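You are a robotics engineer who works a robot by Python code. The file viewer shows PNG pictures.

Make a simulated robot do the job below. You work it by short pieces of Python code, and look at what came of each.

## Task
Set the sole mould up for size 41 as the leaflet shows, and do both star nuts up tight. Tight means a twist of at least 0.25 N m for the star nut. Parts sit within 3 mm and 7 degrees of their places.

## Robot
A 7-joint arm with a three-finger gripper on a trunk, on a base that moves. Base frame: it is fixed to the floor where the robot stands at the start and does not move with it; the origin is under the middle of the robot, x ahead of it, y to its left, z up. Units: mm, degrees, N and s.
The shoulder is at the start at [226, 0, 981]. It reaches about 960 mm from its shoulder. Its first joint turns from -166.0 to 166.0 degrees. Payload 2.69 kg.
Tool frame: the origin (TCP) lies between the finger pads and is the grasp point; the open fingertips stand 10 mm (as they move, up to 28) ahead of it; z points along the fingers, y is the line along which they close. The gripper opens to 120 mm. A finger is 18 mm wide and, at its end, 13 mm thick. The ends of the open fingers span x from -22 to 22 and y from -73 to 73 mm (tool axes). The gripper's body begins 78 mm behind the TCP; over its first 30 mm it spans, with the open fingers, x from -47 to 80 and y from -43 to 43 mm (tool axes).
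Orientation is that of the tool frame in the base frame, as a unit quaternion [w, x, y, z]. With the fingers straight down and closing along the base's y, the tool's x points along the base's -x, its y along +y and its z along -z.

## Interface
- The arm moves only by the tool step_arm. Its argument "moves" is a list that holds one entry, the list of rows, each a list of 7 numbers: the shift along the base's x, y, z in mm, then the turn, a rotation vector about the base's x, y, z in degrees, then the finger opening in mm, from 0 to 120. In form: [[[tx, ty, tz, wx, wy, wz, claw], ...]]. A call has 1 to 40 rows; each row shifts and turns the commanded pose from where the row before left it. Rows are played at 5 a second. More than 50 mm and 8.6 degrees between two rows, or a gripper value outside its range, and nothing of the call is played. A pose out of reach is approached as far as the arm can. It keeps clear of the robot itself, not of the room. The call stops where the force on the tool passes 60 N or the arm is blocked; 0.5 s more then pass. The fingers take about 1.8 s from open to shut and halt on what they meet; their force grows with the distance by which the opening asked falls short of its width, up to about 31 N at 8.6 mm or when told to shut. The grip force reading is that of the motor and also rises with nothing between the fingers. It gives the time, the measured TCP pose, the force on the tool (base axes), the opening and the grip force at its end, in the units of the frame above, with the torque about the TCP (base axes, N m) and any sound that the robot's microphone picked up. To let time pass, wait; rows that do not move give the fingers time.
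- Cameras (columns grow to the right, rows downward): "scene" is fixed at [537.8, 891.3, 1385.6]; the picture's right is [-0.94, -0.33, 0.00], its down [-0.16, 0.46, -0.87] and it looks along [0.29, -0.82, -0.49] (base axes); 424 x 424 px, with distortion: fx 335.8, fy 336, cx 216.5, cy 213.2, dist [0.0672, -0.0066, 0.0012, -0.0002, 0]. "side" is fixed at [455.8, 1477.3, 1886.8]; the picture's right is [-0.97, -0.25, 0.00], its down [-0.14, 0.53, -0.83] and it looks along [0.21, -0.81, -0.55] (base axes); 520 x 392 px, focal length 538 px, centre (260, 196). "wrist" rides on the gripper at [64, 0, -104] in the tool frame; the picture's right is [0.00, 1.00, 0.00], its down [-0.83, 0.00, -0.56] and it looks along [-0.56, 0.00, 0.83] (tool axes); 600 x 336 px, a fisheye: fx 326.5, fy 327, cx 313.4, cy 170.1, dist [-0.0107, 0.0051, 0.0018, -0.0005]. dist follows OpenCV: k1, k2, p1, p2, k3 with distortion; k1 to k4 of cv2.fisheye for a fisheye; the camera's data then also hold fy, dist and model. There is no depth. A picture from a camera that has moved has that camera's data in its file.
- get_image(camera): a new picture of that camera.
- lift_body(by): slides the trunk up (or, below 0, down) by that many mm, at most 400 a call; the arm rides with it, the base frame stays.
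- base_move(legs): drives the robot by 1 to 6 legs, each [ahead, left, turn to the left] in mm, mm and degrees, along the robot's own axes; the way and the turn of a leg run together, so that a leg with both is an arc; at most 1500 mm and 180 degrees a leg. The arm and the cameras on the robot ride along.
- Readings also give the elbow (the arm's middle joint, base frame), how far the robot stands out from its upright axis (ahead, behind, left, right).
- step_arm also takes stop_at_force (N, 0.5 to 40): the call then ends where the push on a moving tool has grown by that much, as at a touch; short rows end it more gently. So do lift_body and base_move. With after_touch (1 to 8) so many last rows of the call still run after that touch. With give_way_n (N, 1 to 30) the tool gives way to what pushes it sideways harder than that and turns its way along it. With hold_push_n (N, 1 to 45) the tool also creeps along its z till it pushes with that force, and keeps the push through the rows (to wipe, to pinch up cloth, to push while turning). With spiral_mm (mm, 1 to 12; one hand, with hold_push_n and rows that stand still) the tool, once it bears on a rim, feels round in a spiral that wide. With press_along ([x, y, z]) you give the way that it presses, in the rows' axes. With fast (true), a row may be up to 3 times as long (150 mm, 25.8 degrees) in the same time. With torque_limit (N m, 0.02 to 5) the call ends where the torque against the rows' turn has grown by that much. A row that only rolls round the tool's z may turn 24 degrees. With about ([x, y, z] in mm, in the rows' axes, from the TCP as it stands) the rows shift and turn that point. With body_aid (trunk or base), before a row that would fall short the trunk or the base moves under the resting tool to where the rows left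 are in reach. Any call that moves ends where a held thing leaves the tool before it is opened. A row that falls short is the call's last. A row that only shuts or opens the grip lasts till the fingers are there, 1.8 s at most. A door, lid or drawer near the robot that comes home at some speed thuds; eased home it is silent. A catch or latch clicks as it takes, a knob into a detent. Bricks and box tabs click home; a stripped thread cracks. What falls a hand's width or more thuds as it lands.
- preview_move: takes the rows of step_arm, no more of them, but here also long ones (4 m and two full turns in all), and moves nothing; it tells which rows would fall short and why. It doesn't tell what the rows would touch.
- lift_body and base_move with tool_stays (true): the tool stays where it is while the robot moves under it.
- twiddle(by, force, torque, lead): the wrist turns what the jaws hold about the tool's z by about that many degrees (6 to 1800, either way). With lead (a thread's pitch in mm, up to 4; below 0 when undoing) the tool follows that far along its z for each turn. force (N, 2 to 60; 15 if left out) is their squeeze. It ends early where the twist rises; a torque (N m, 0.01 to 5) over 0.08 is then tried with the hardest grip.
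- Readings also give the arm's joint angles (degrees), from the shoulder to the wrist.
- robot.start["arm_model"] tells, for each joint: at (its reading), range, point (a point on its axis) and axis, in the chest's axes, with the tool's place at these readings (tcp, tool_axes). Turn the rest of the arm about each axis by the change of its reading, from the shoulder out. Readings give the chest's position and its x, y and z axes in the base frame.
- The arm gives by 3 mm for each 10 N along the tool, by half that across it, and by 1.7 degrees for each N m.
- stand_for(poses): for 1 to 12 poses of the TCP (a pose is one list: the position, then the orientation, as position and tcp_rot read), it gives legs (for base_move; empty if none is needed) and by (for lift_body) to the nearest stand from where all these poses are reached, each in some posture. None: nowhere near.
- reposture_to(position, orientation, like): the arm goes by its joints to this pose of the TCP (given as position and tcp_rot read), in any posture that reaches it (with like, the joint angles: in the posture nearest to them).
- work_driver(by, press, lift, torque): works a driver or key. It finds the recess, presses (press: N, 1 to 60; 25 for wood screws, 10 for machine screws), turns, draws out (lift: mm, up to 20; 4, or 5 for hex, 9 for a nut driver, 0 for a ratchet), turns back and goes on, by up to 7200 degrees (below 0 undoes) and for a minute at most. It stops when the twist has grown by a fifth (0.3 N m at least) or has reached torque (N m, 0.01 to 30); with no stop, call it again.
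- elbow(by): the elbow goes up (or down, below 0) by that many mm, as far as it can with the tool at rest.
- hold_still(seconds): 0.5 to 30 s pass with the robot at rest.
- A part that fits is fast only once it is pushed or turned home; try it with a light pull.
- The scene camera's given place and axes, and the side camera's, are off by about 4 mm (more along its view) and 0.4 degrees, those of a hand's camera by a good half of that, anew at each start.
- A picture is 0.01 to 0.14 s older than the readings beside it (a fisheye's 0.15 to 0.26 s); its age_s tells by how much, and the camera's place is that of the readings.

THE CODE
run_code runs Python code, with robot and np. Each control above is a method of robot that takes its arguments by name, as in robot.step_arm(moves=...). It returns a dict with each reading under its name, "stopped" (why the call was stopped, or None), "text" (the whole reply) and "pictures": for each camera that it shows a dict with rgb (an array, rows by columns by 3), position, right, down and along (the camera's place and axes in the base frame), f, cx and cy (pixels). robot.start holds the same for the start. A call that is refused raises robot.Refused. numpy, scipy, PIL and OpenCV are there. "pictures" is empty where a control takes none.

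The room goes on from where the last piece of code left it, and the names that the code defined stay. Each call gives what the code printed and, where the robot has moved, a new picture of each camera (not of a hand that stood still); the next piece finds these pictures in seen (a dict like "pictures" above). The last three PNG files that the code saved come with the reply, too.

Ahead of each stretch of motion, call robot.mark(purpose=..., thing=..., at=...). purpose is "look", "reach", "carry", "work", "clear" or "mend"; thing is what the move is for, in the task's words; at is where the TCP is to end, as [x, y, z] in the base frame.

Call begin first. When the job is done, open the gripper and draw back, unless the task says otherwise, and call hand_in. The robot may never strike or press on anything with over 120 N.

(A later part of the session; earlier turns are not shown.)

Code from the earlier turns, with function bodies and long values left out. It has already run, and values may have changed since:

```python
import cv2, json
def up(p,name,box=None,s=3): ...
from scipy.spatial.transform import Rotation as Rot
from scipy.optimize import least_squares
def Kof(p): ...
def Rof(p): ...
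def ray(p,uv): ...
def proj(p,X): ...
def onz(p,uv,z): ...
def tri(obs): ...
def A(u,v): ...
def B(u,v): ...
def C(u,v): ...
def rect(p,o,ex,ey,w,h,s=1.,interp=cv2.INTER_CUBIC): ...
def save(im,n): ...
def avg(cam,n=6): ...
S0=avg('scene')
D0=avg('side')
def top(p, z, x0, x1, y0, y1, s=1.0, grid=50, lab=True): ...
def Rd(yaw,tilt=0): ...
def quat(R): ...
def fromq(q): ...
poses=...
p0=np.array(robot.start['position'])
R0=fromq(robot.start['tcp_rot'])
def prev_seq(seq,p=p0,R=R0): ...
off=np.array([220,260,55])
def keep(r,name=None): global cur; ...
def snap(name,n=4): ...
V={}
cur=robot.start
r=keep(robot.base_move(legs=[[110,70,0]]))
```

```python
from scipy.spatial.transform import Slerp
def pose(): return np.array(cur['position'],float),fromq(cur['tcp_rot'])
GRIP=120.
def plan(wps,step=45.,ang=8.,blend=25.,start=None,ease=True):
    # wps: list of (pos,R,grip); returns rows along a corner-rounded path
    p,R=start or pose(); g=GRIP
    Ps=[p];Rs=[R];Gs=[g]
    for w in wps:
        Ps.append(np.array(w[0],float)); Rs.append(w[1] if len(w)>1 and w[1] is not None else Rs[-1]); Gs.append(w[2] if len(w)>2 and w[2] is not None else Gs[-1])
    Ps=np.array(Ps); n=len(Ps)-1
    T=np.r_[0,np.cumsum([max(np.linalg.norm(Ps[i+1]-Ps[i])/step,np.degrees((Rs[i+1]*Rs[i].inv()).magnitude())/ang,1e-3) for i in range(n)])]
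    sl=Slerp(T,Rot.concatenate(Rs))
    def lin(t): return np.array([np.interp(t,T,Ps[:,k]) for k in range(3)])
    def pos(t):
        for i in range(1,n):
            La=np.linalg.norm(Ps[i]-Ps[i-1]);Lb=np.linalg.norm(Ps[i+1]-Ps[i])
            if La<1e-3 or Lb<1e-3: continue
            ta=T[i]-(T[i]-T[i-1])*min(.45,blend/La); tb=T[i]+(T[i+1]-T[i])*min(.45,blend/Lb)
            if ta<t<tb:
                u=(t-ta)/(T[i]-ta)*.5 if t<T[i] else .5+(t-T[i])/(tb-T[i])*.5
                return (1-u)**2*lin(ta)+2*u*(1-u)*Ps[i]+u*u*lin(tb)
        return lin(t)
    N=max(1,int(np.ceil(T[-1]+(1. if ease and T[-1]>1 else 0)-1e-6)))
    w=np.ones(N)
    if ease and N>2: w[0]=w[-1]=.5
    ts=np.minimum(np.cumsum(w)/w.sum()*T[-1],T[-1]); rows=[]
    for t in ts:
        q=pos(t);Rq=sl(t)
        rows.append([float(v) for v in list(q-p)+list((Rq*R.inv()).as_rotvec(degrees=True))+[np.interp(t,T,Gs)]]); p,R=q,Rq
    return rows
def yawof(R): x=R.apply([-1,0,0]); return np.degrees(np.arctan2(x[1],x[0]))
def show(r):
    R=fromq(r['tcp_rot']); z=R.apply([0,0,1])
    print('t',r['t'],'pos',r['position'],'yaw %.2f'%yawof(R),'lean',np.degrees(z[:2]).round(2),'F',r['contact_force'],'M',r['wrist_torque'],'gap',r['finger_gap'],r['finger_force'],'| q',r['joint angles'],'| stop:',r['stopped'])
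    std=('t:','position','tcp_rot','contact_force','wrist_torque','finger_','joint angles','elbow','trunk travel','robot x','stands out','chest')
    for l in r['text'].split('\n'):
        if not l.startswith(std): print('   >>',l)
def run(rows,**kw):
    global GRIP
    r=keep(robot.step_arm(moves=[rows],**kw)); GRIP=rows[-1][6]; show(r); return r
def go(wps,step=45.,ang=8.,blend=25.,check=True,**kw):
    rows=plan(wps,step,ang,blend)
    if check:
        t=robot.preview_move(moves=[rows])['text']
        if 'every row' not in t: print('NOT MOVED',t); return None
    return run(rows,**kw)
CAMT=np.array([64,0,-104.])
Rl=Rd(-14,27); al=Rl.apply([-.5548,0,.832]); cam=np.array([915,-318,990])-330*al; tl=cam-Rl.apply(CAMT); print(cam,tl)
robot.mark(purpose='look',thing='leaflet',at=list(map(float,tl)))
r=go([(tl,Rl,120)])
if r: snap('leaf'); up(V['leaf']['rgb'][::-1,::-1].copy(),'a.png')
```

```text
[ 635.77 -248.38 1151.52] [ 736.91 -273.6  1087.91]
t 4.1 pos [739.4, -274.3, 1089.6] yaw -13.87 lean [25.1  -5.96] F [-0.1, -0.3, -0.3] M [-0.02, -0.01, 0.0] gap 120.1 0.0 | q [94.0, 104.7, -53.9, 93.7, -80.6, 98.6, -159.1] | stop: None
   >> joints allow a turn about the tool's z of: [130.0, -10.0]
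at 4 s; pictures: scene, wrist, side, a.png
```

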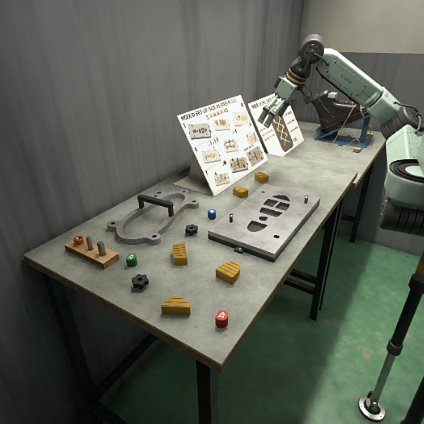

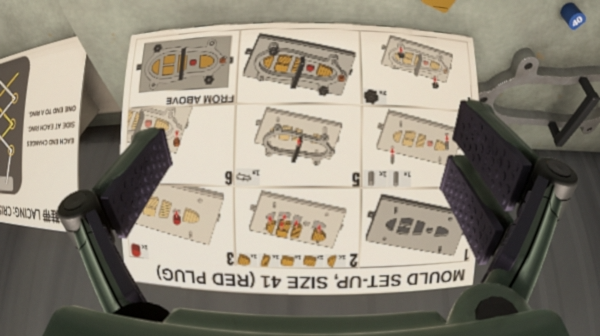

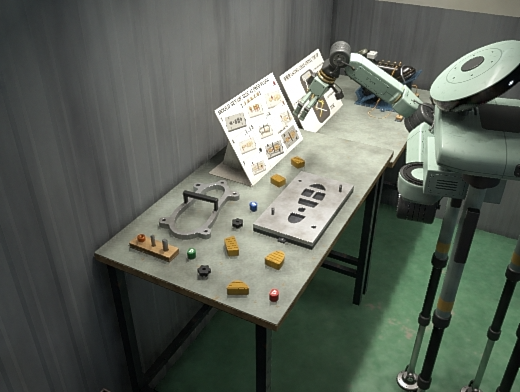

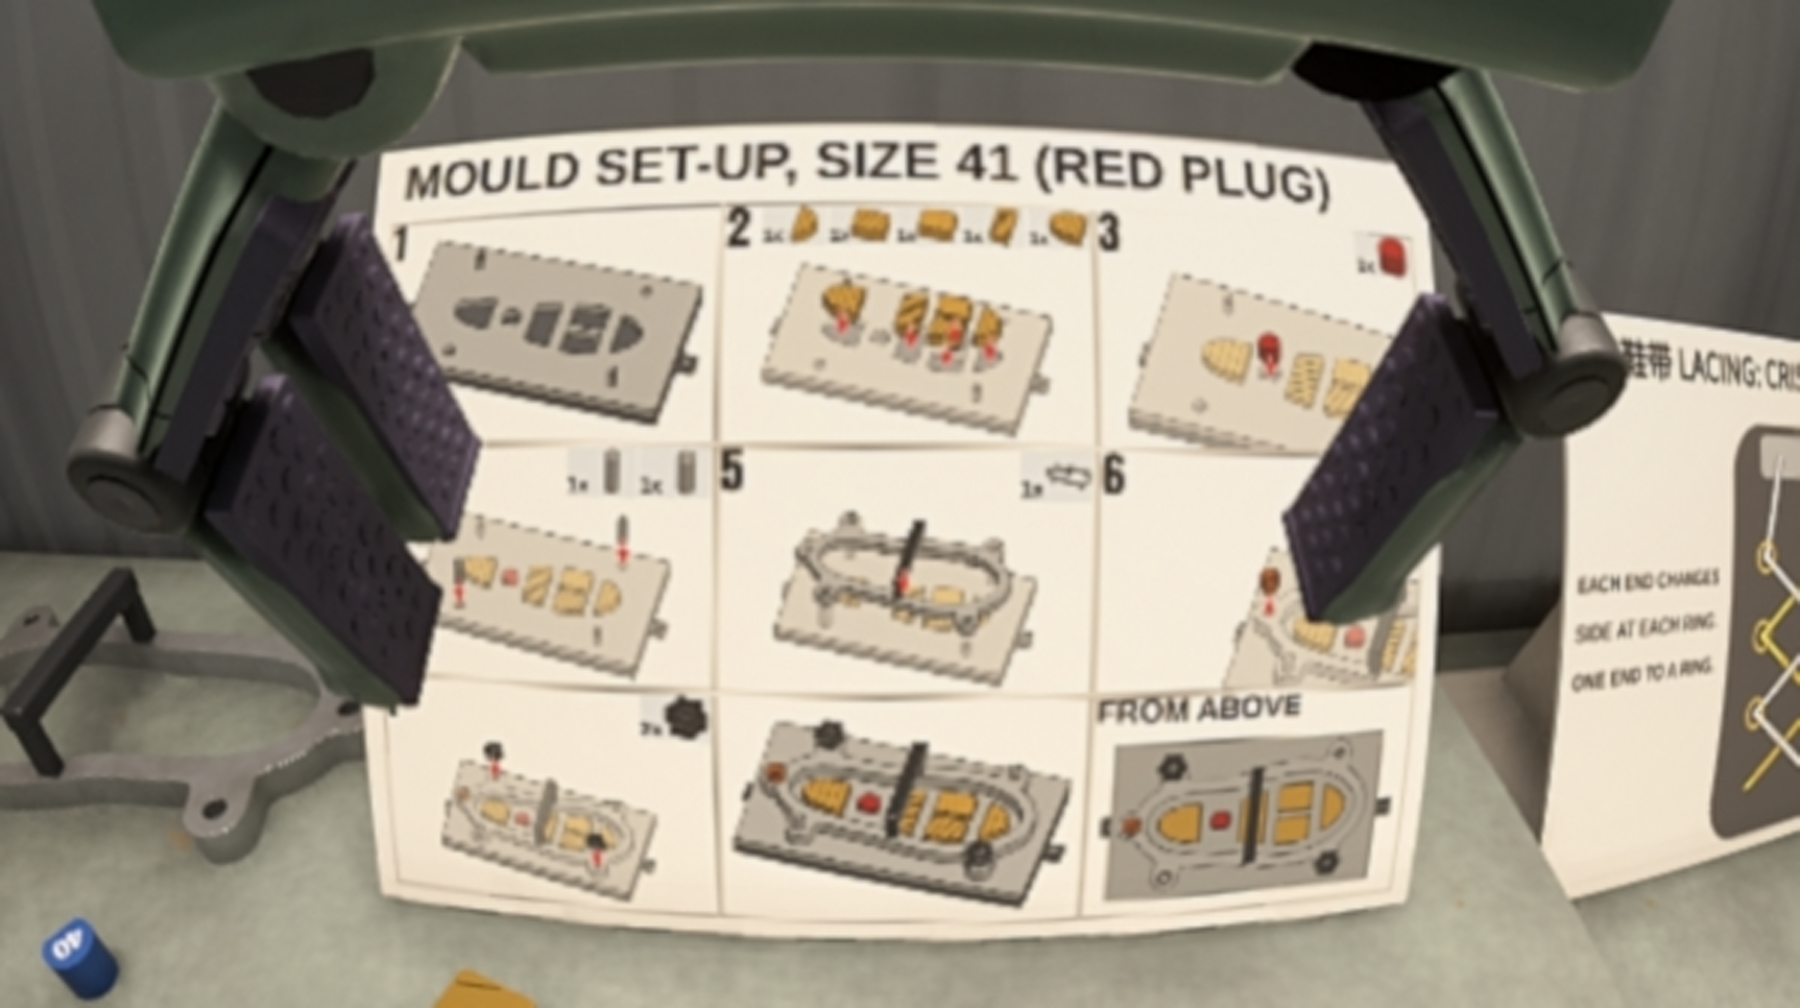

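```python
up(V['leaf']['rgb'][::-1,::-1].copy(),'c.png',(230,215,480,315),7)
def Wp(n,u,v,s=3): return (V[n],np.array([(u+.5)/s-.5,(v+.5)/s-.5]))
for n,o in dict(plug=[Wp('start',829,401),Wp('b1',628,148)],heelc=[Wp('start',887,464),Wp('b1',690,217)],midc=[Wp('start',675,444),Wp('b1',474,209)],corner=[Wp('start',1085,650),Wp('b1',936,455)],
   nut=[Wp('start',1050,714),Wp('b1',911,548)],ringh=[Wp('start',770,778),Wp('b1',609,632),Wp('leaf',1799-215,1007-808)],tab=[Wp('start',1738,356),Wp('b1',1703,150)],
   blue=[Wp('start',851,686),Wp('b1',679,505),Wp('leaf',1799-68,1007-941)]).items(): print(n,tri(o))
a=top(V['start'],875,540,900,-350,470,2); b=top(V['b1'],875,540,900,-350,470,2)
save(np.vstack([a,b]),'a.png')
try:
    import matplotlib; print('mpl')
except Exception as e: print(e)
try:
    import skimage; print('sk')
except Exception as e: print(e)
```

```text
plug (array([691.5,  29.7, 860.4]), [array([-0.4,  0.3]), array([ 0.4, -0.3])])
heelc (array([719.3,  53.3, 864.9]), [array([-0.5,  0.4]), array([ 0.5, -0.4])])
midc (array([710. , -38.5, 863.4]), [array([-0.4,  0.4]), array([ 0.5, -0.4])])
corner (array([825.5, 147.6, 863.9]), [array([-0.3,  0.3]), array([ 0.4, -0.3])])
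nut (array([884.3, 136.1, 849.9]), [array([-0.2,  0.2]), array([ 0.2, -0.2])])
ringh (array([942.8, -22.7, 850.9]), [array([-0.4,  1.7]), array([0.3, 1.2]), array([-0.4, -3.5])])
tab (array([661.6, 524.9, 826.5]), [array([-0.3,  0. ]), array([ 0.3, -0. ])])
blue (array([859.7,  30.2, 856.8]), [array([-0.4,  1.5]), array([0.5, 1.8]), array([-0.3, -3.8])])
No module named 'matplotlib'
No module named 'skimage'
at 4 s; pictures: c.png, a.png
```

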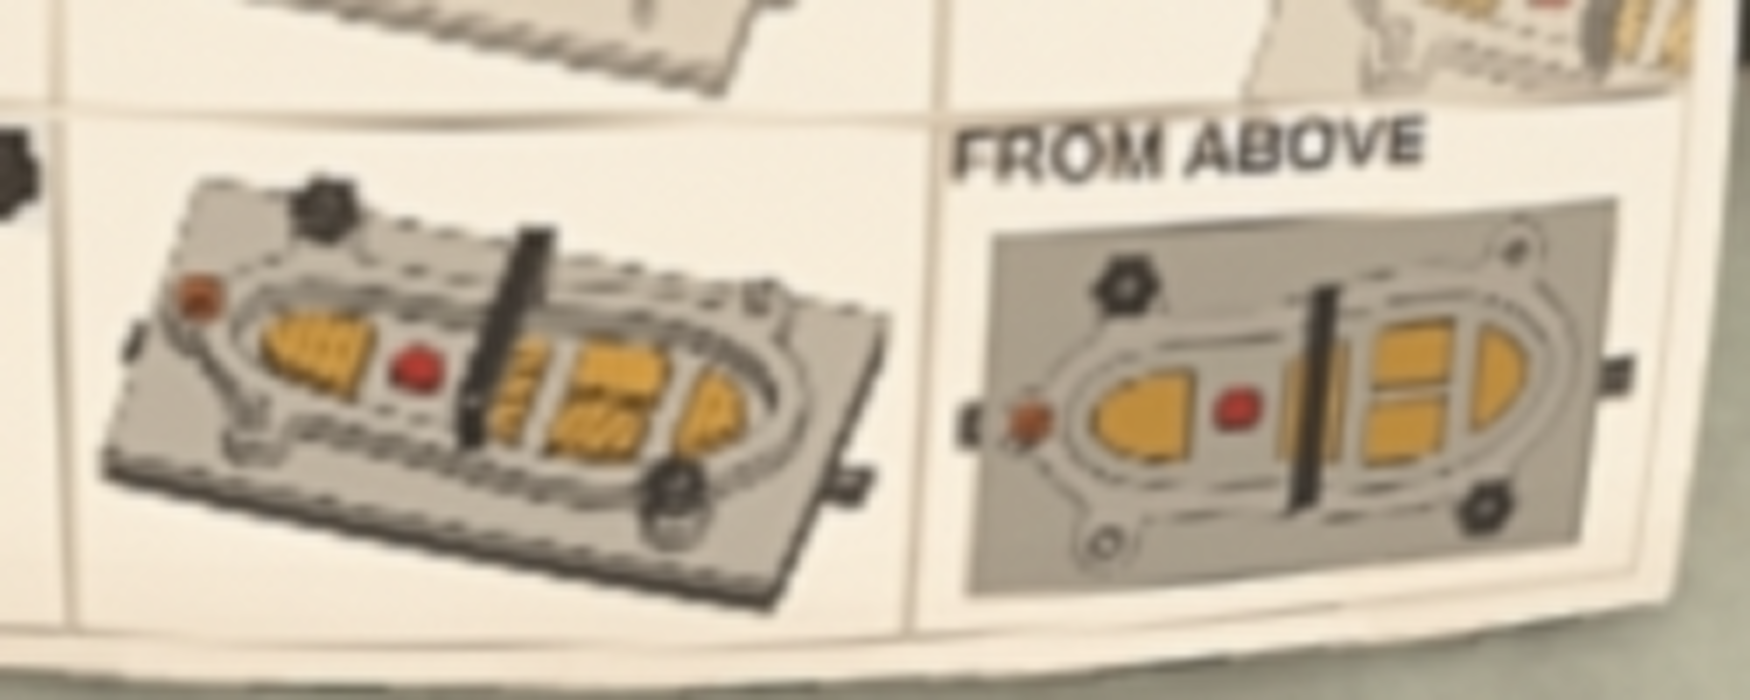

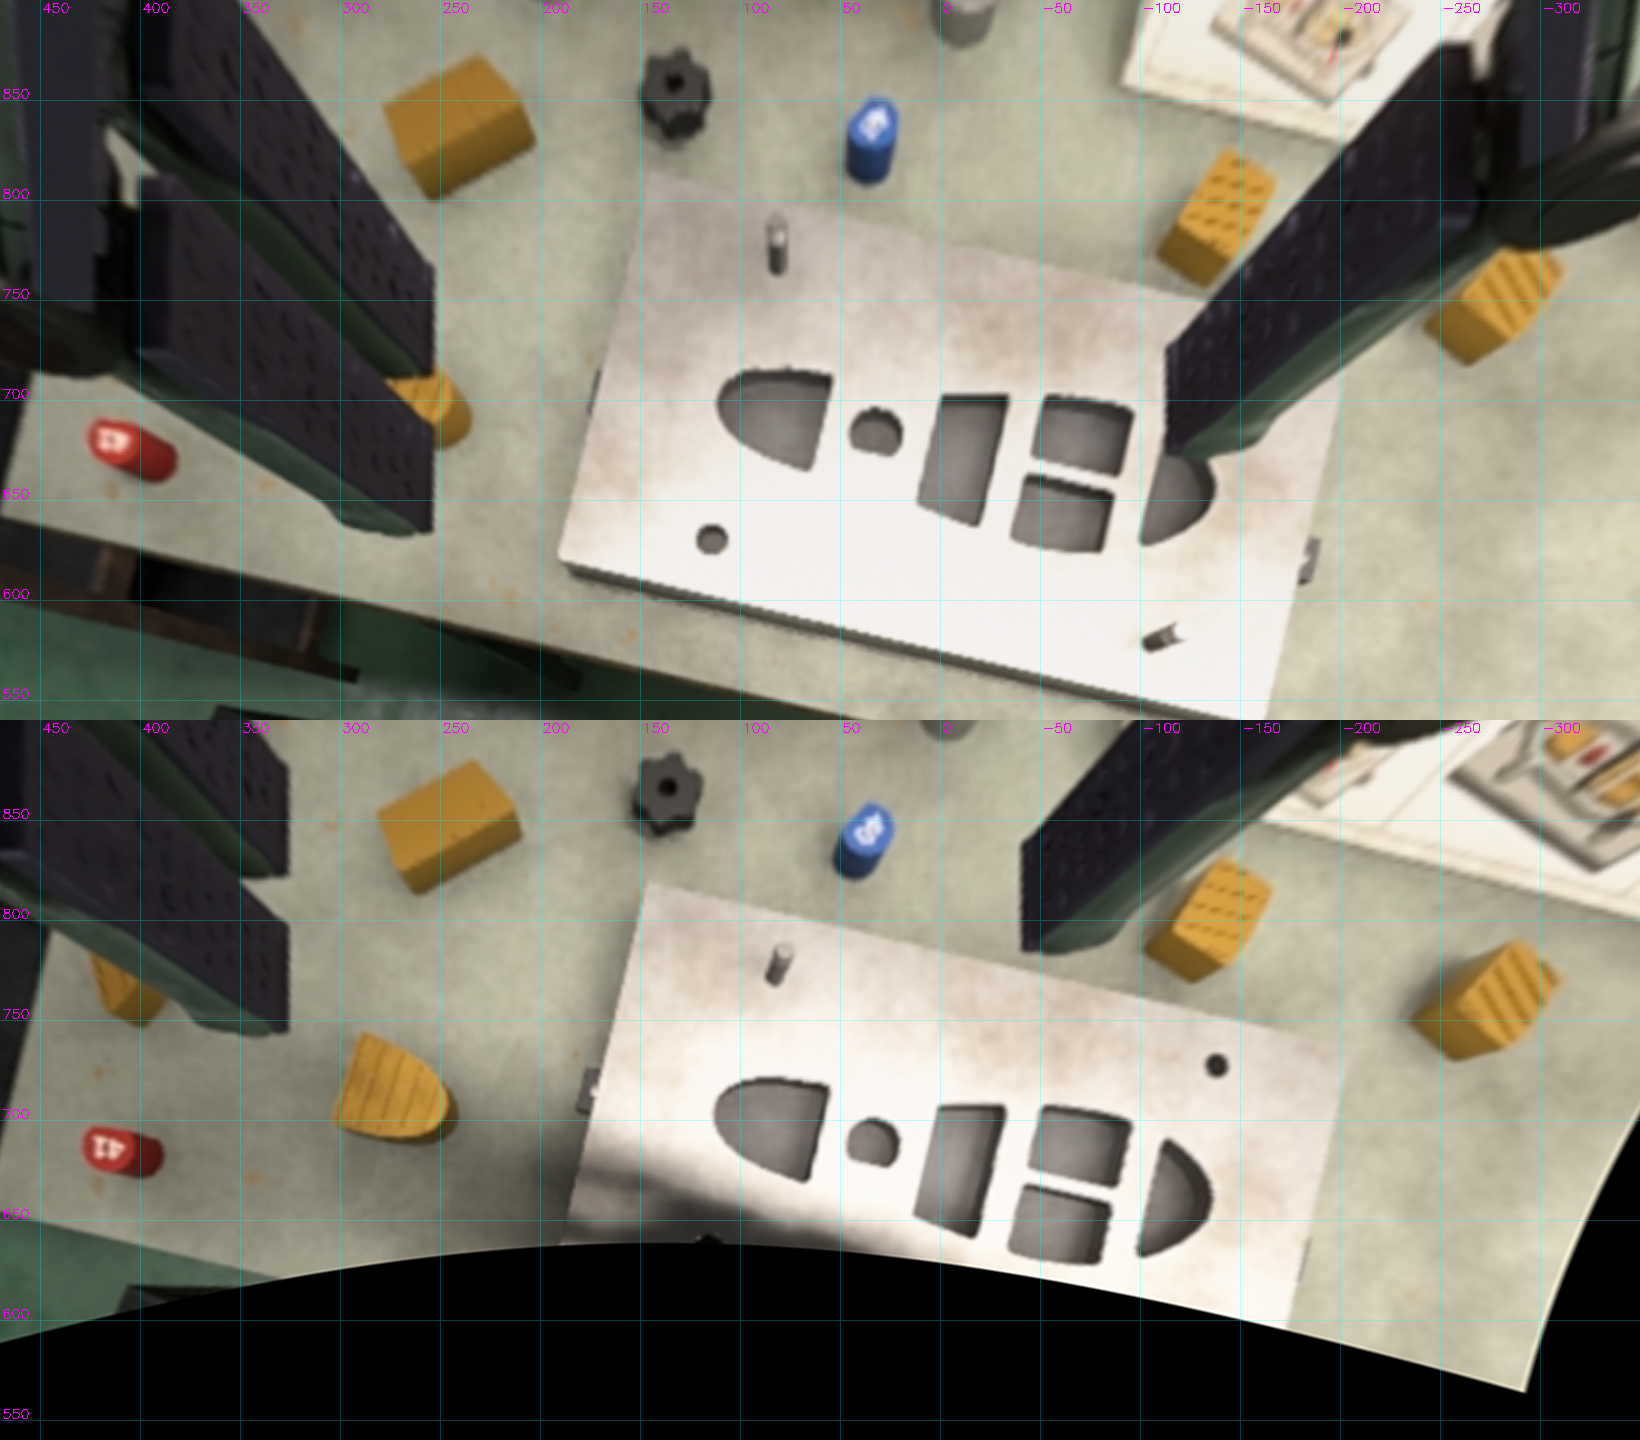

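```python
V['scene']=S0;V['side']=D0
def a_(u,v): return ('scene',A(u,v)[1])
def c_(u,v): return ('side',C(u,v)[1])
def w_(n,u,v,s=3): return (n,np.array([(u+.5)/s-.5,(v+.5)/s-.5]))
s_=lambda u,v:w_('start',u,v); b_=lambda u,v:w_('b1',u,v); l_=lambda u,v:w_('leaf',1799-u,1007-v)
OBS=dict(
 pl1=('P',[a_(1058,697),s_(1242,263),c_(889,808)]),pl2=('P',[a_(793,603),s_(1085,650),b_(936,455),c_(654,739)]),pl3=('P',[a_(1241,468),s_(336,88),c_(1054,578)]),
 hole=('P',[a_(1066,626),s_(1042,275),c_(895,747)]),hole2=('P',[a_(1012,447),b_(281,277),c_(840,563)]),plug=('P',[a_(1013,553),s_(829,401),b_(628,148),c_(846,679)]),
 heelc=('P',[s_(887,464),b_(690,217)]),midc=('P',[s_(675,444),b_(474,209)]),
 tab=('T',[a_(846,1138),s_(1738,356),b_(1703,150),c_(748,1136)]),tab2=('T',[a_(55,701),b_(1226,932),c_(19,851)]),
 leafBL=('L',[a_(815,462),s_(620,707),l_(381,890),c_(648,583)]),leafBR=('L',[a_(1030,320),s_(65,545),l_(1408,902),c_(852,398)]),leafTL=(None,[a_(668,141),c_(499,281),l_(380,152)]),
 rh1=('G',[a_(577,625),s_(1158,803),b_(1053,677),c_(463,765)]),rh2=('G',[a_(736,486),s_(770,778),b_(609,632),l_(215,808),c_(578,614)]),
 rh3=('G',[a_(696,446),s_(692,841),b_(538,713),l_(349,708),c_(529,570)]),rh4=('G',[a_(595,451),s_(765,911),b_(626,806),l_(36,616),c_(431,580)]),rh5=('G',[a_(411,572),b_(996,850),c_(294,719)]),
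 red=('U',[a_(848,940),s_(1640,415),b_(1588,194),c_(736,1007)]),blue=('U',[a_(808,523),s_(851,686),b_(679,505),l_(68,941),c_(654,655)]),green=('U',[a_(486,708),b_(1254,686),c_(406,843)]),
 nut1=('N',[a_(727,591),s_(1050,714),b_(911,548),c_(590,725)]),nut2=('N',[a_(520,795),c_(457,915)]),
 pinB=('I',[a_(361,651),c_(299,802),b_(1252,822)]),pinS=('I',[a_(314,629),c_(250,785),b_(1216,866)]),bush=(None,[a_(273,633),c_(205,785),b_(1181,884)]),
 stud1=('S',[a_(884,538),c_(731,673),s_(950,601),b_(763,377)]))
def corr(p,e):
    q=dict(p); R=Rof(p); R2=R@Rot.from_rotvec(np.radians(e[3:])).as_matrix()
    q['position']=np.array(p['position'])+R@e[:3]; q['right'],q['down'],q['along']=R2.T; return q
def BA(OBS,sp=.8,sr=.15,px=.5):
    views=sorted({v for g,o in OBS.values() for v,uv in o}); names=list(OBS); groups=sorted({g for g,o in OBS.values() if g})
    X0=np.array([tri([(V[v],uv) for v,uv in OBS[n][1]])[0] for n in names])
    x0=np.r_[np.zeros(6+6*len(views)),X0.ravel(),[np.mean([X0[i,2] for i,n in enumerate(names) if OBS[n][0]==g]) for g in groups]]
    def unp(x):
        E=x[:6];D=x[6:6+6*len(views)].reshape(-1,6);X=x[6+6*len(views):][:3*len(names)].reshape(-1,3);Z=x[len(x)-len(groups):]
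        return E,D,X,Z
    idx={v:[(i,uv) for i,n in enumerate(names) for vv,uv in OBS[n][1] if vv==v] for v in views}
    def f(x):
        E,D,X,Z=unp(x); r=[E/np.array([2.3]*3+[.25]*3)]
        for v,d in zip(views,D):
            fx=v in('scene','side'); r.append(d/np.array([4,4,8,.4,.4,.4] if fx else [sp]*3+[sr]*3))
            q=corr(V[v],d if fx else d+E); r.append(((proj(q,X[[i for i,_ in idx[v]]])-np.array([uv for _,uv in idx[v]]))/px).ravel())
        r.append([(X[i,2]-Z[groups.index(OBS[n][0])])/.2 for i,n in enumerate(names) if OBS[n][0]])
        return np.concatenate(r)
    s=least_squares(f,x0,loss='soft_l1',f_scale=2); E,D,X,Z=unp(s.x); sd=np.sqrt(np.diag(np.linalg.inv(s.jac.T@s.jac)))
    print('cost',s.cost,len(s.fun)-len(x0),'E',E,sd[:6]); [print(v,d) for v,d in zip(views,D)]; print(dict(zip(groups,Z.round(1))),sd[-len(groups):])
    return E,{v:corr(V[v],d if v in('scene','side') else d+E) for v,d in zip(views,D)},dict(zip(names,X))
E,CV,PT=BA(OBS)
for n in PT: print(n,PT[n])
```

```text
cost 396.8800580576323 126 E [-1.71 -0.3  -3.82 -0.08  0.02 -0.03] [2.3  1.82 2.58 0.15 0.16 0.14]
b1 [-0.23 -0.05 -0.47 -0.09 -0.03  0.04]
leaf [ 0.28 -0.59  0.15  0.27  0.13 -0.18]
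scene [ 0.89  2.44 -6.28 -0.54  0.23  0.27]
side [-0.25  3.59 -2.19  0.02  0.05 -0.03]
start [-0.25  0.6  -0.05 -0.16 -0.09  0.12]
{'G': np.float64(857.4), 'I': np.float64(893.2), 'L': np.float64(842.8), 'N': np.float64(858.9), 'P': np.float64(868.1), 'S': np.float64(891.2), 'T': np.float64(837.5), 'U': np.float64(862.6)} [3.02 3.01 3.14 3.13 2.89 3.06 3.08 2.93]
pl1 [625.18 192.57 868.12]
pl2 [824.08 145.42 868.13]
pl3 [ 538.83 -169.74  868.14]
hole [633.66 113.11 868.13]
hole2 [ 729.05 -148.61  868.13]
plug [689.15  28.46 868.11]
heelc [718.59  51.   868.15]
midc [708.62 -40.3  868.14]
tab [659.49 515.24 837.53]
tab2 [1262.57  371.04  837.52]
leafBL [ 896.87 -110.21  842.78]
leafBR [ 787.63 -522.52  842.76]
leafTL [1039.55 -147.05 1106.22]
rh1 [962.54 206.32 857.35]
rh2 [937.03 -24.16 857.34]
rh3 [1001.3   -82.65  857.38]
rh4 [1081.03  -44.34  857.49]
rh5 [1114.46  183.98  857.39]
red [688.17 426.83 862.6 ]
blue [854.81  28.11 862.56]
green [967.98 316.12 862.54]
nut1 [879.53 133.55 858.9 ]
nut2 [906.28 379.64 858.91]
pinB [1047.46  325.93  893.21]
pinS [1091.14  314.26  893.17]
bush [1135.69  303.75  874.58]
stud1 [775.77  78.72 891.22]
at 4 s; pictures: none, as the robot has not moved
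```

```python
for n,(g,o) in OBS.items(): print(n,[(v,(proj(CV[v],PT[n])[0]-uv).round(1).tolist()) for v,uv in o])
for n in ['start','b1','leaf']:
    p=V[n]; print(n,p['R'].inv().apply(p['position']-p['tcp']),(p['R'].inv().as_matrix()@Rof(p)).round(4).tolist())
```

```text
pl1 [('scene', [-0.2, -0.7]), ('start', [0.1, -0.2]), ('side', [-0.1, 0.3])]
pl2 [('scene', [-0.4, -0.4]), ('start', [-0.0, -0.6]), ('b1', [0.2, -0.1]), ('side', [-0.5, -1.1])]
pl3 [('scene', [0.1, 0.2]), ('start', [-0.0, 0.2]), ('side', [0.3, 0.3])]
hole [('scene', [0.1, 0.0]), ('start', [-0.0, 0.1]), ('side', [0.0, 0.1])]
hole2 [('scene', [0.0, 0.1]), ('b1', [-0.0, -0.0]), ('side', [-0.1, -0.1])]
plug [('scene', [0.1, 0.1]), ('start', [0.1, 0.3]), ('b1', [-0.1, -0.2]), ('side', [0.1, -0.2])]
heelc [('start', [-0.4, -0.3]), ('b1', [0.3, 0.2])]
midc [('start', [-0.2, 0.0]), ('b1', [0.2, -0.0])]
tab [('scene', [0.1, -0.1]), ('start', [-0.1, 0.1]), ('b1', [0.0, -0.0]), ('side', [-0.0, 0.2])]
tab2 [('scene', [-0.2, -0.2]), ('b1', [0.0, -0.1]), ('side', [0.2, 0.0])]
leafBL [('scene', [0.2, 0.5]), ('start', [0.0, 0.2]), ('leaf', [-0.1, 0.0]), ('side', [0.1, 0.2])]
leafBR [('scene', [0.3, -0.0]), ('start', [-0.3, -0.6]), ('leaf', [0.4, 0.3]), ('side', [-0.0, -0.8])]
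leafTL [('scene', [0.2, -0.1]), ('side', [-0.1, 0.4]), ('leaf', [-0.0, 0.1])]
rh1 [('scene', [0.2, -0.2]), ('start', [0.4, 0.5]), ('b1', [-0.1, -0.3]), ('side', [-0.1, -0.3])]
rh2 [('scene', [0.1, -0.2]), ('start', [-0.1, 0.3]), ('b1', [-0.2, 0.1]), ('leaf', [0.4, 0.0]), ('side', [0.0, 0.1])]
rh3 [('scene', [-0.3, -0.2]), ('start', [-0.0, -0.3]), ('b1', [-0.2, -0.0]), ('leaf', [0.2, 0.2]), ('side', [-0.1, 0.0])]
rh4 [('scene', [-0.2, -0.2]), ('start', [0.6, -0.0]), ('b1', [0.5, -0.0]), ('leaf', [-92.3, -1.1]), ('side', [-0.1, 0.0])]
rh5 [('scene', [-0.2, 0.0]), ('b1', [-0.0, 0.1]), ('side', [0.3, 0.1])]
red [('scene', [-0.0, 0.2]), ('start', [-0.3, 0.3]), ('b1', [0.0, -0.2]), ('side', [0.2, 0.4])]
blue [('scene', [-0.2, 0.3]), ('start', [-0.3, -0.1]), ('b1', [-0.2, 0.4]), ('leaf', [0.4, -0.3]), ('side', [-0.2, 0.0])]
green [('scene', [-0.0, -0.3]), ('b1', [0.2, 0.1]), ('side', [0.2, -0.0])]
nut1 [('scene', [-0.1, -0.2]), ('start', [0.3, -0.0]), ('b1', [-0.3, -0.1]), ('side', [-0.1, 0.1])]
nut2 [('scene', [0.1, 0.1]), ('side', [-0.1, -0.1])]
pinB [('scene', [0.0, 0.4]), ('side', [-0.1, -0.0]), ('b1', [-0.1, -0.0])]
pinS [('scene', [0.1, 0.4]), ('side', [0.2, -0.4]), ('b1', [0.1, 0.4])]
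bush [('scene', [0.1, 0.1]), ('side', [0.0, 0.2]), ('b1', [-0.0, 0.2])]
stud1 [('scene', [0.1, 0.4]), ('side', [-0.1, 0.1]), ('start', [0.2, 0.5]), ('b1', [-0.2, -0.3])]
start [  64.11   -0.1  -104.07] [[0.0045, -0.8309, -0.5564], [1.0, 0.0034, 0.003], [-0.0006, -0.5565, 0.8309]]
b1 [  61.19    0.55 -104.32] [[0.0048, -0.8315, -0.5555], [1.0, 0.0037, 0.0031], [-0.0005, -0.5555, 0.8315]]
leaf [  62.78    0.71 -105.57] [[0.0048, -0.8303, -0.5573], [1.0, 0.0054, 0.0006], [0.0025, -0.5573, 0.8303]]
at 4 s; pictures: none, as the robot has not moved
```

```python
OBS['rh4']=('G',[o for o in OBS['rh4'][1] if o[0]!='leaf']); OBS['rh5'][1].append(l_(36,616))
E,CV,PT=BA(OBS,px=.35)
for n in PT: print(n,PT[n])
for n in ['start','b1','leaf']: print(n,V[n]['position'],V[n]['tcp'])
print(seen['wrist']['position'], list(cur['pictures']))
r=robot.hold_still(seconds=.5); show(r)
q=robot.get_image(camera='wrist'); print(q.keys(), q['pictures']['wrist']['position'],q['pictures']['wrist']['along'])
print(np.array(r['position'])+fromq(r['tcp_rot']).apply(CAMT))
```

```text
cost 45.4373368790754 126 E [-1.61 -0.34 -4.34 -0.15  0.17  0.04] [2.27 1.73 2.57 0.14 0.14 0.13]
b1 [-0.25 -0.02 -0.67 -0.1  -0.06  0.07]
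leaf [ 0.09 -0.88  0.14  0.23  0.34 -0.18]
scene [ 1.07  1.17 -6.72 -0.57  0.22  0.35]
side [ 0.13  2.96 -1.26  0.02  0.04  0.04]
start [-0.03  0.85  0.1  -0.15 -0.12  0.11]
{'G': np.float64(858.9), 'I': np.float64(895.1), 'L': np.float64(844.6), 'N': np.float64(860.5), 'P': np.float64(869.6), 'S': np.float64(892.6), 'T': np.float64(839.6), 'U': np.float64(864.4)} [2.85 2.79 2.93 2.89 2.74 2.83 2.87 2.76]
pl1 [625.25 193.5  869.55]
pl2 [823.79 146.4  869.56]
pl3 [ 539.   -167.58  869.58]
hole [633.67 114.18 869.55]
hole2 [ 728.53 -146.44  869.57]
plug [688.97  29.77 869.52]
heelc [718.33  52.23 869.6 ]
midc [708.3  -38.74 869.57]
tab [659.59 516.04 839.54]
tab2 [1262.    371.57  839.56]
leafBL [ 895.88 -108.12  844.63]
leafBR [ 787.55 -518.53  844.57]
leafTL [1038.16 -144.91 1107.73]
rh1 [962.27 207.24 858.85]
rh2 [936.03 -22.32 858.9 ]
rh3 [1000.13  -80.55  858.99]
rh4 [1080.26  -44.04  858.9 ]
rh5 [1114.72  184.31  858.9 ]
red [688.19 427.59 864.48]
blue [853.74  29.69 864.45]
green [967.65 316.85 864.39]
nut1 [879.1  134.59 860.51]
nut2 [906.12 380.14 860.51]
pinB [1046.98  326.57  895.17]
pinS [1090.65  314.87  895.08]
bush [1135.08  304.41  876.62]
stud1 [775.44  79.81 892.61]
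start [ 505.3   75.7 1221. ] [ 569.2   75.8 1116.8]
b1 [ 615.2  147.3 1220.6] [ 676.6  147.  1116.4]
leaf [ 638.9 -249.2 1155.6] [ 739.4 -274.3 1089.6]
[ 638.9 -249.2 1155.6] []
t 4.6 pos [739.3, -273.8, 1089.8] yaw -14.05 lean [25.26 -6.37] F [-0.3, -0.7, 0.2] M [-0.01, -0.03, -0.01] gap 120.1 0.0 | q [94.1, 104.7, -53.9, 94.0, -80.7, 98.5, -158.9] | stop: None
   >> mean force: [-0.11, 0.14, 0.14]
dict_keys(['stopped', 'text', 'taken', 'pictures']) [ 639.  -249.6 1153.5] [ 0.85 -0.21 -0.49]
[ 638.15 -248.4  1153.33]
at 5 s; pictures: scene, wrist, side
```

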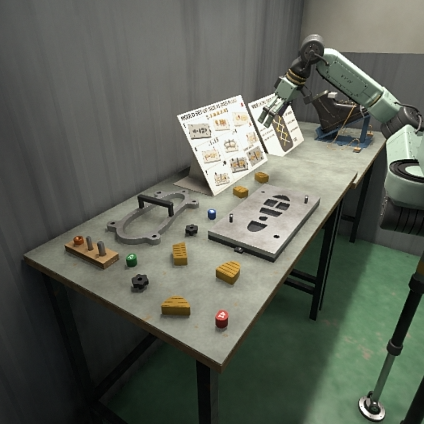

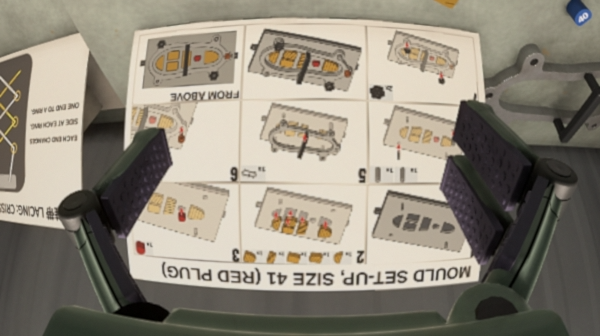

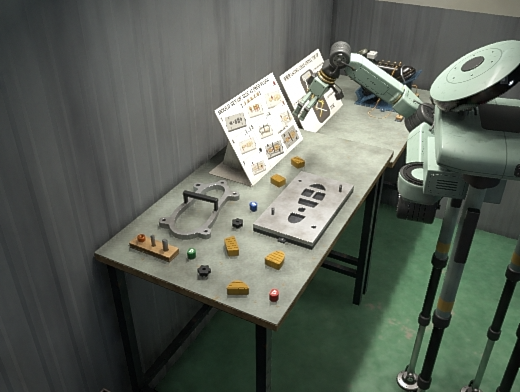

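```python
for i in range(3):
    r=robot.hold_still(seconds=.5); show(r)
    q=robot.get_image(camera='wrist'); w=q['pictures']['wrist']; R=fromq(r['tcp_rot']); print(q['taken'],w['position'],R.inv().apply(w['position']-np.array(r['position'])),(R.inv().as_matrix()@Rof(w)).round(4).tolist())
cur=r
old=V['leaf']; snap('leaf')
g0=cv2.cvtColor(old['rgb'],cv2.COLOR_RGB2GRAY);g1=cv2.cvtColor(V['leaf']['rgb'],cv2.COLOR_RGB2GRAY)
for n,(g,o) in OBS.items():
    for i,(v,uv) in enumerate(o):
        if v=='leaf':
            q,st,er=cv2.calcOpticalFlowPyrLK(g0,g1,np.float32([[uv]]),None,winSize=(13,13),maxLevel=1); print(n,q[0,0]-uv); o[i]=(v,q[0,0].astype(float))
E,CV,PT=BA(OBS,px=.35)
```

```text
t 5.1 pos [738.2, -273.4, 1090.1] yaw -14.05 lean [25.26 -6.37] F [-1.0, 0.4, 0.1] M [-0.01, 0.0, -0.03] gap 120.1 0.0 | q [94.1, 104.7, -53.9, 94.0, -80.7, 98.5, -158.8] | stop: None
   >> mean force: [0.44, -0.15, -0.38]
 [ 639.  -249.4 1153.6] [  62.03   -0.88 -102.96] [[0.0049, -0.8317, -0.5552], [1.0, 0.0036, 0.0034], [-0.0008, -0.5552, 0.8317]]
t 5.6 pos [738.2, -273.4, 1090.1] yaw -14.05 lean [25.26 -6.37] F [-0.7, 0.8, -0.7] M [0.04, -0.02, 0.01] gap 120.1 0.0 | q [94.1, 104.7, -53.9, 94.0, -80.7, 98.5, -158.8] | stop: None
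   >> mean force: [-0.07, 0.05, -0.02]
 [ 639.  -249.4 1153.6] [  62.03   -0.88 -102.96] [[0.0048, -0.8317, -0.5552], [1.0, 0.0035, 0.0034], [-0.0009, -0.5552, 0.8317]]
t 6.2 pos [738.2, -273.4, 1090.1] yaw -14.05 lean [25.26 -6.37] F [0.3, 0.7, -1.2] M [-0.03, -0.02, 0.03] gap 120.1 0.0 | q [94.1, 104.7, -53.9, 94.0, -80.7, 98.5, -158.8] | stop: None
   >> mean force: [-0.17, 0.08, -0.14]
 [ 639.  -249.4 1153.5] [  62.08   -0.88 -102.87] [[0.0048, -0.8317, -0.5552], [1.0, 0.0035, 0.0034], [-0.0009, -0.5552, 0.8317]]
leafBL [ 5.68 -4.29]
leafBR [ 3.28 -3.84]
leafTL [ 5.62 -3.91]
rh2 [ 5.53 -4.11]
rh3 [5.51 2.99]
rh5 [ 4.62 -3.54]
blue [ 5.72 -3.85]
cost 74.73715224255588 126 E [ 0.01 -0.24 -1.51 -0.22  0.2   0.12] [2.09 1.73 1.99 0.13 0.14 0.13]
b1 [-0.06 -0.39 -0.99 -0.03 -0.02  0.03]
leaf [-0.27 -0.27  0.39  0.07  0.14 -0.05]
scene [ 0.4   1.46 -2.28 -0.64  0.22  0.37]
side [-0.33  2.94  8.09 -0.04  0.04  0.06]
start [ 0.34  0.67  0.3  -0.12 -0.05  0.07]
{'G': np.float64(859.1), 'I': np.float64(895.3), 'L': np.float64(844.6), 'N': np.float64(860.7), 'P': np.float64(869.5), 'S': np.float64(892.4), 'T': np.float64(840.3), 'U': np.float64(864.8)} [2.5  2.45 2.57 2.56 2.41 2.5  2.52 2.41]
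at 6 s; pictures: scene, wrist, side
```

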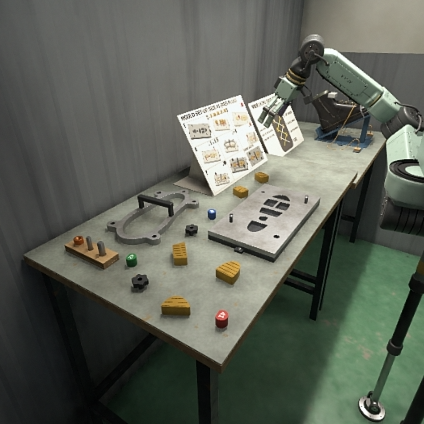

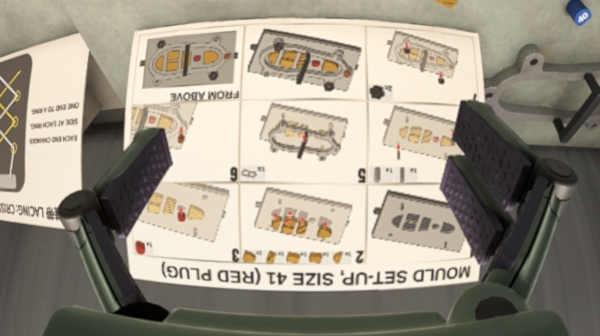

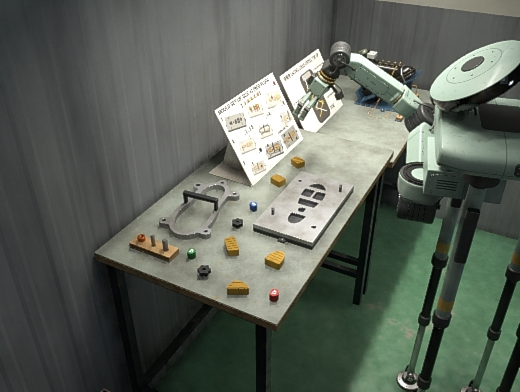

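```python
o=OBS['rh3'][1]
for i,(v,uv) in enumerate(o):
    if v=='leaf': o[i]=(v,uv+np.array([0,-7.05]))
E,CV,PT=BA(OBS,px=.35)
ZT=840.;ZP=870.
a=top(CV['b1'],864.5,720,880,-340,-90,4,20); b=top(CV['start'],864.5,720,880,-340,-90,4,20)
save(np.vstack([a,b]),'a.png')
a=top(CV['b1'],ZP,610,750,-160,130,5,20); b=top(CV['start'],ZP,610,750,-160,130,5,20)
save(np.vstack([a,b]),'b.png')
```

```text
cost 41.02170959709581 126 E [-0.19  0.03 -1.47 -0.25  0.2   0.09] [2.09 1.72 1.98 0.13 0.14 0.13]
b1 [-0.12 -0.43 -0.89  0.   -0.    0.04]
leaf [-0.27 -0.25  0.33 -0.01  0.13 -0.08]
scene [ 0.39  1.63 -2.74 -0.63  0.2   0.35]
side [-0.25  3.04  7.04 -0.04  0.03  0.04]
start [ 0.38  0.73  0.29 -0.08 -0.05  0.07]
{'G': np.float64(858.8), 'I': np.float64(895.0), 'L': np.float64(844.5), 'N': np.float64(860.5), 'P': np.float64(869.4), 'S': np.float64(892.3), 'T': np.float64(840.0), 'U': np.float64(864.6)} [2.5  2.45 2.56 2.55 2.41 2.5  2.51 2.41]
at 6 s; pictures: a.png, b.png
```

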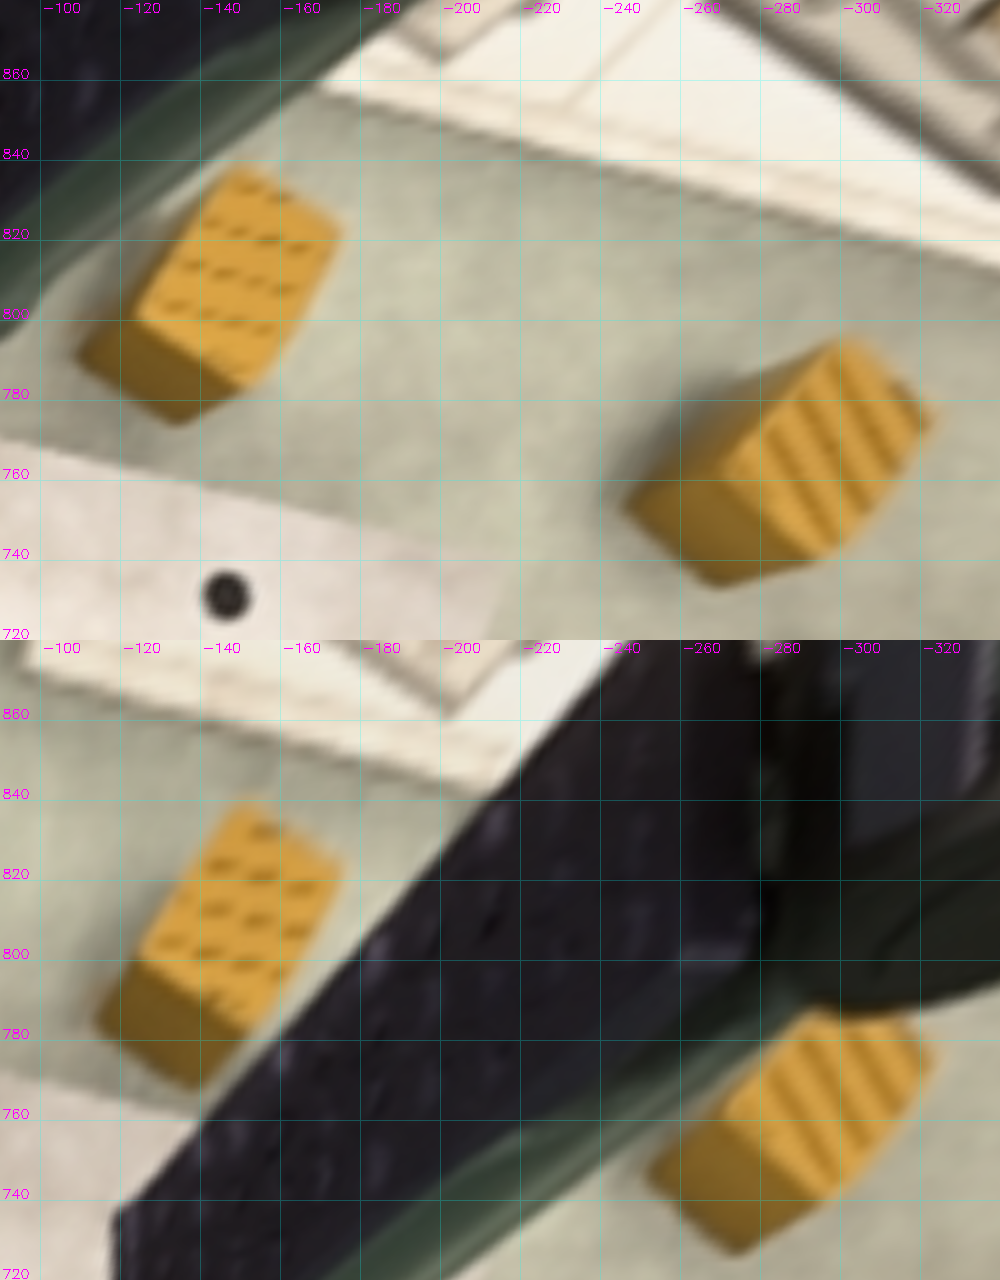

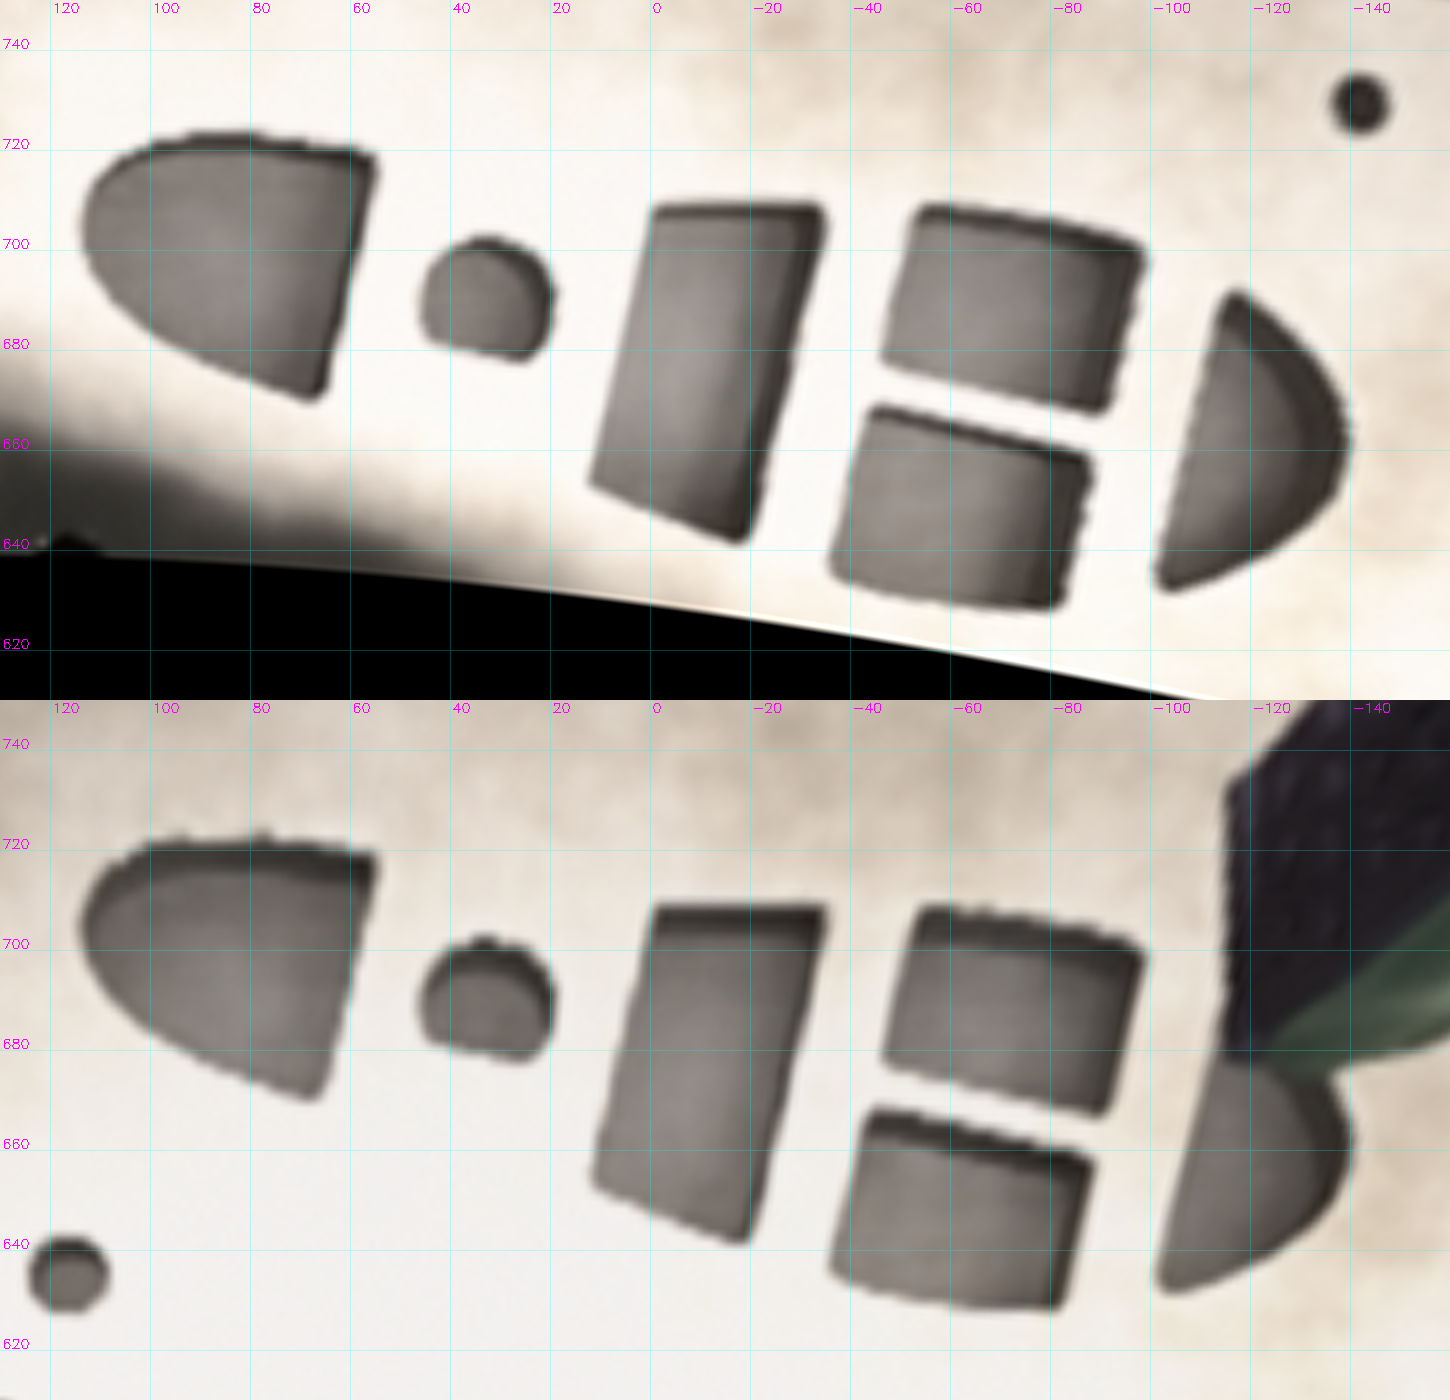

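```python
p=snap('leaf2',12)
im=p['rgb'][::-1,::-1].copy(); im0=old['rgb'][::-1,::-1].copy()
def z_(im,box,s): return cv2.resize(im[box[1]:box[3],box[0]:box[2]],None,fx=s,fy=s,interpolation=cv2.INTER_LANCZOS4)
def sharp(im,s,k=1.2): f=im.astype(np.float32); return np.clip(f+k*(f-cv2.GaussianBlur(f,(0,0),s)),0,255).astype(np.uint8)
save(np.vstack([np.hstack([sharp(z_(im,(275,250,345,300),12),14),sharp(z_(im,(270,90,340,140),12),14)]),np.hstack([sharp(z_(im0,(280,246,350,296),12),14),sharp(z_(im,(145,175,215,225),12),14)])]),'a.png')
p,R=pose()
for q,y in [((768,-297,900),51),((768,-297,900),-129),((812,-149,900),58),((812,-149,900),-122)]:
    print(q,y,prev_seq([(q,Rd(y))],p,R))
```

```text
(768, -297, 900) 51 would fall short: row 1 (row 1: joint 7 at its end (1 is at the shoulder); short by 155.0 mm and 55.0 degrees; another posture of the arm reaches the last pose; with body_aid the robot looks for a place from which the rows are in reach)
(768, -297, 900) -129 every row is in reach
(812, -149, 900) 58 would fall short: row 1 (row 1: joint 7 at its end (1 is at the shoulder); short by 177.0 mm and 56.0 degrees; another posture of the arm reaches the last pose; with body_aid the robot looks for a place from which the rows are in reach)
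(812, -149, 900) -122 every row is in reach
at 6 s; pictures: scene, wrist, side, a.png
```

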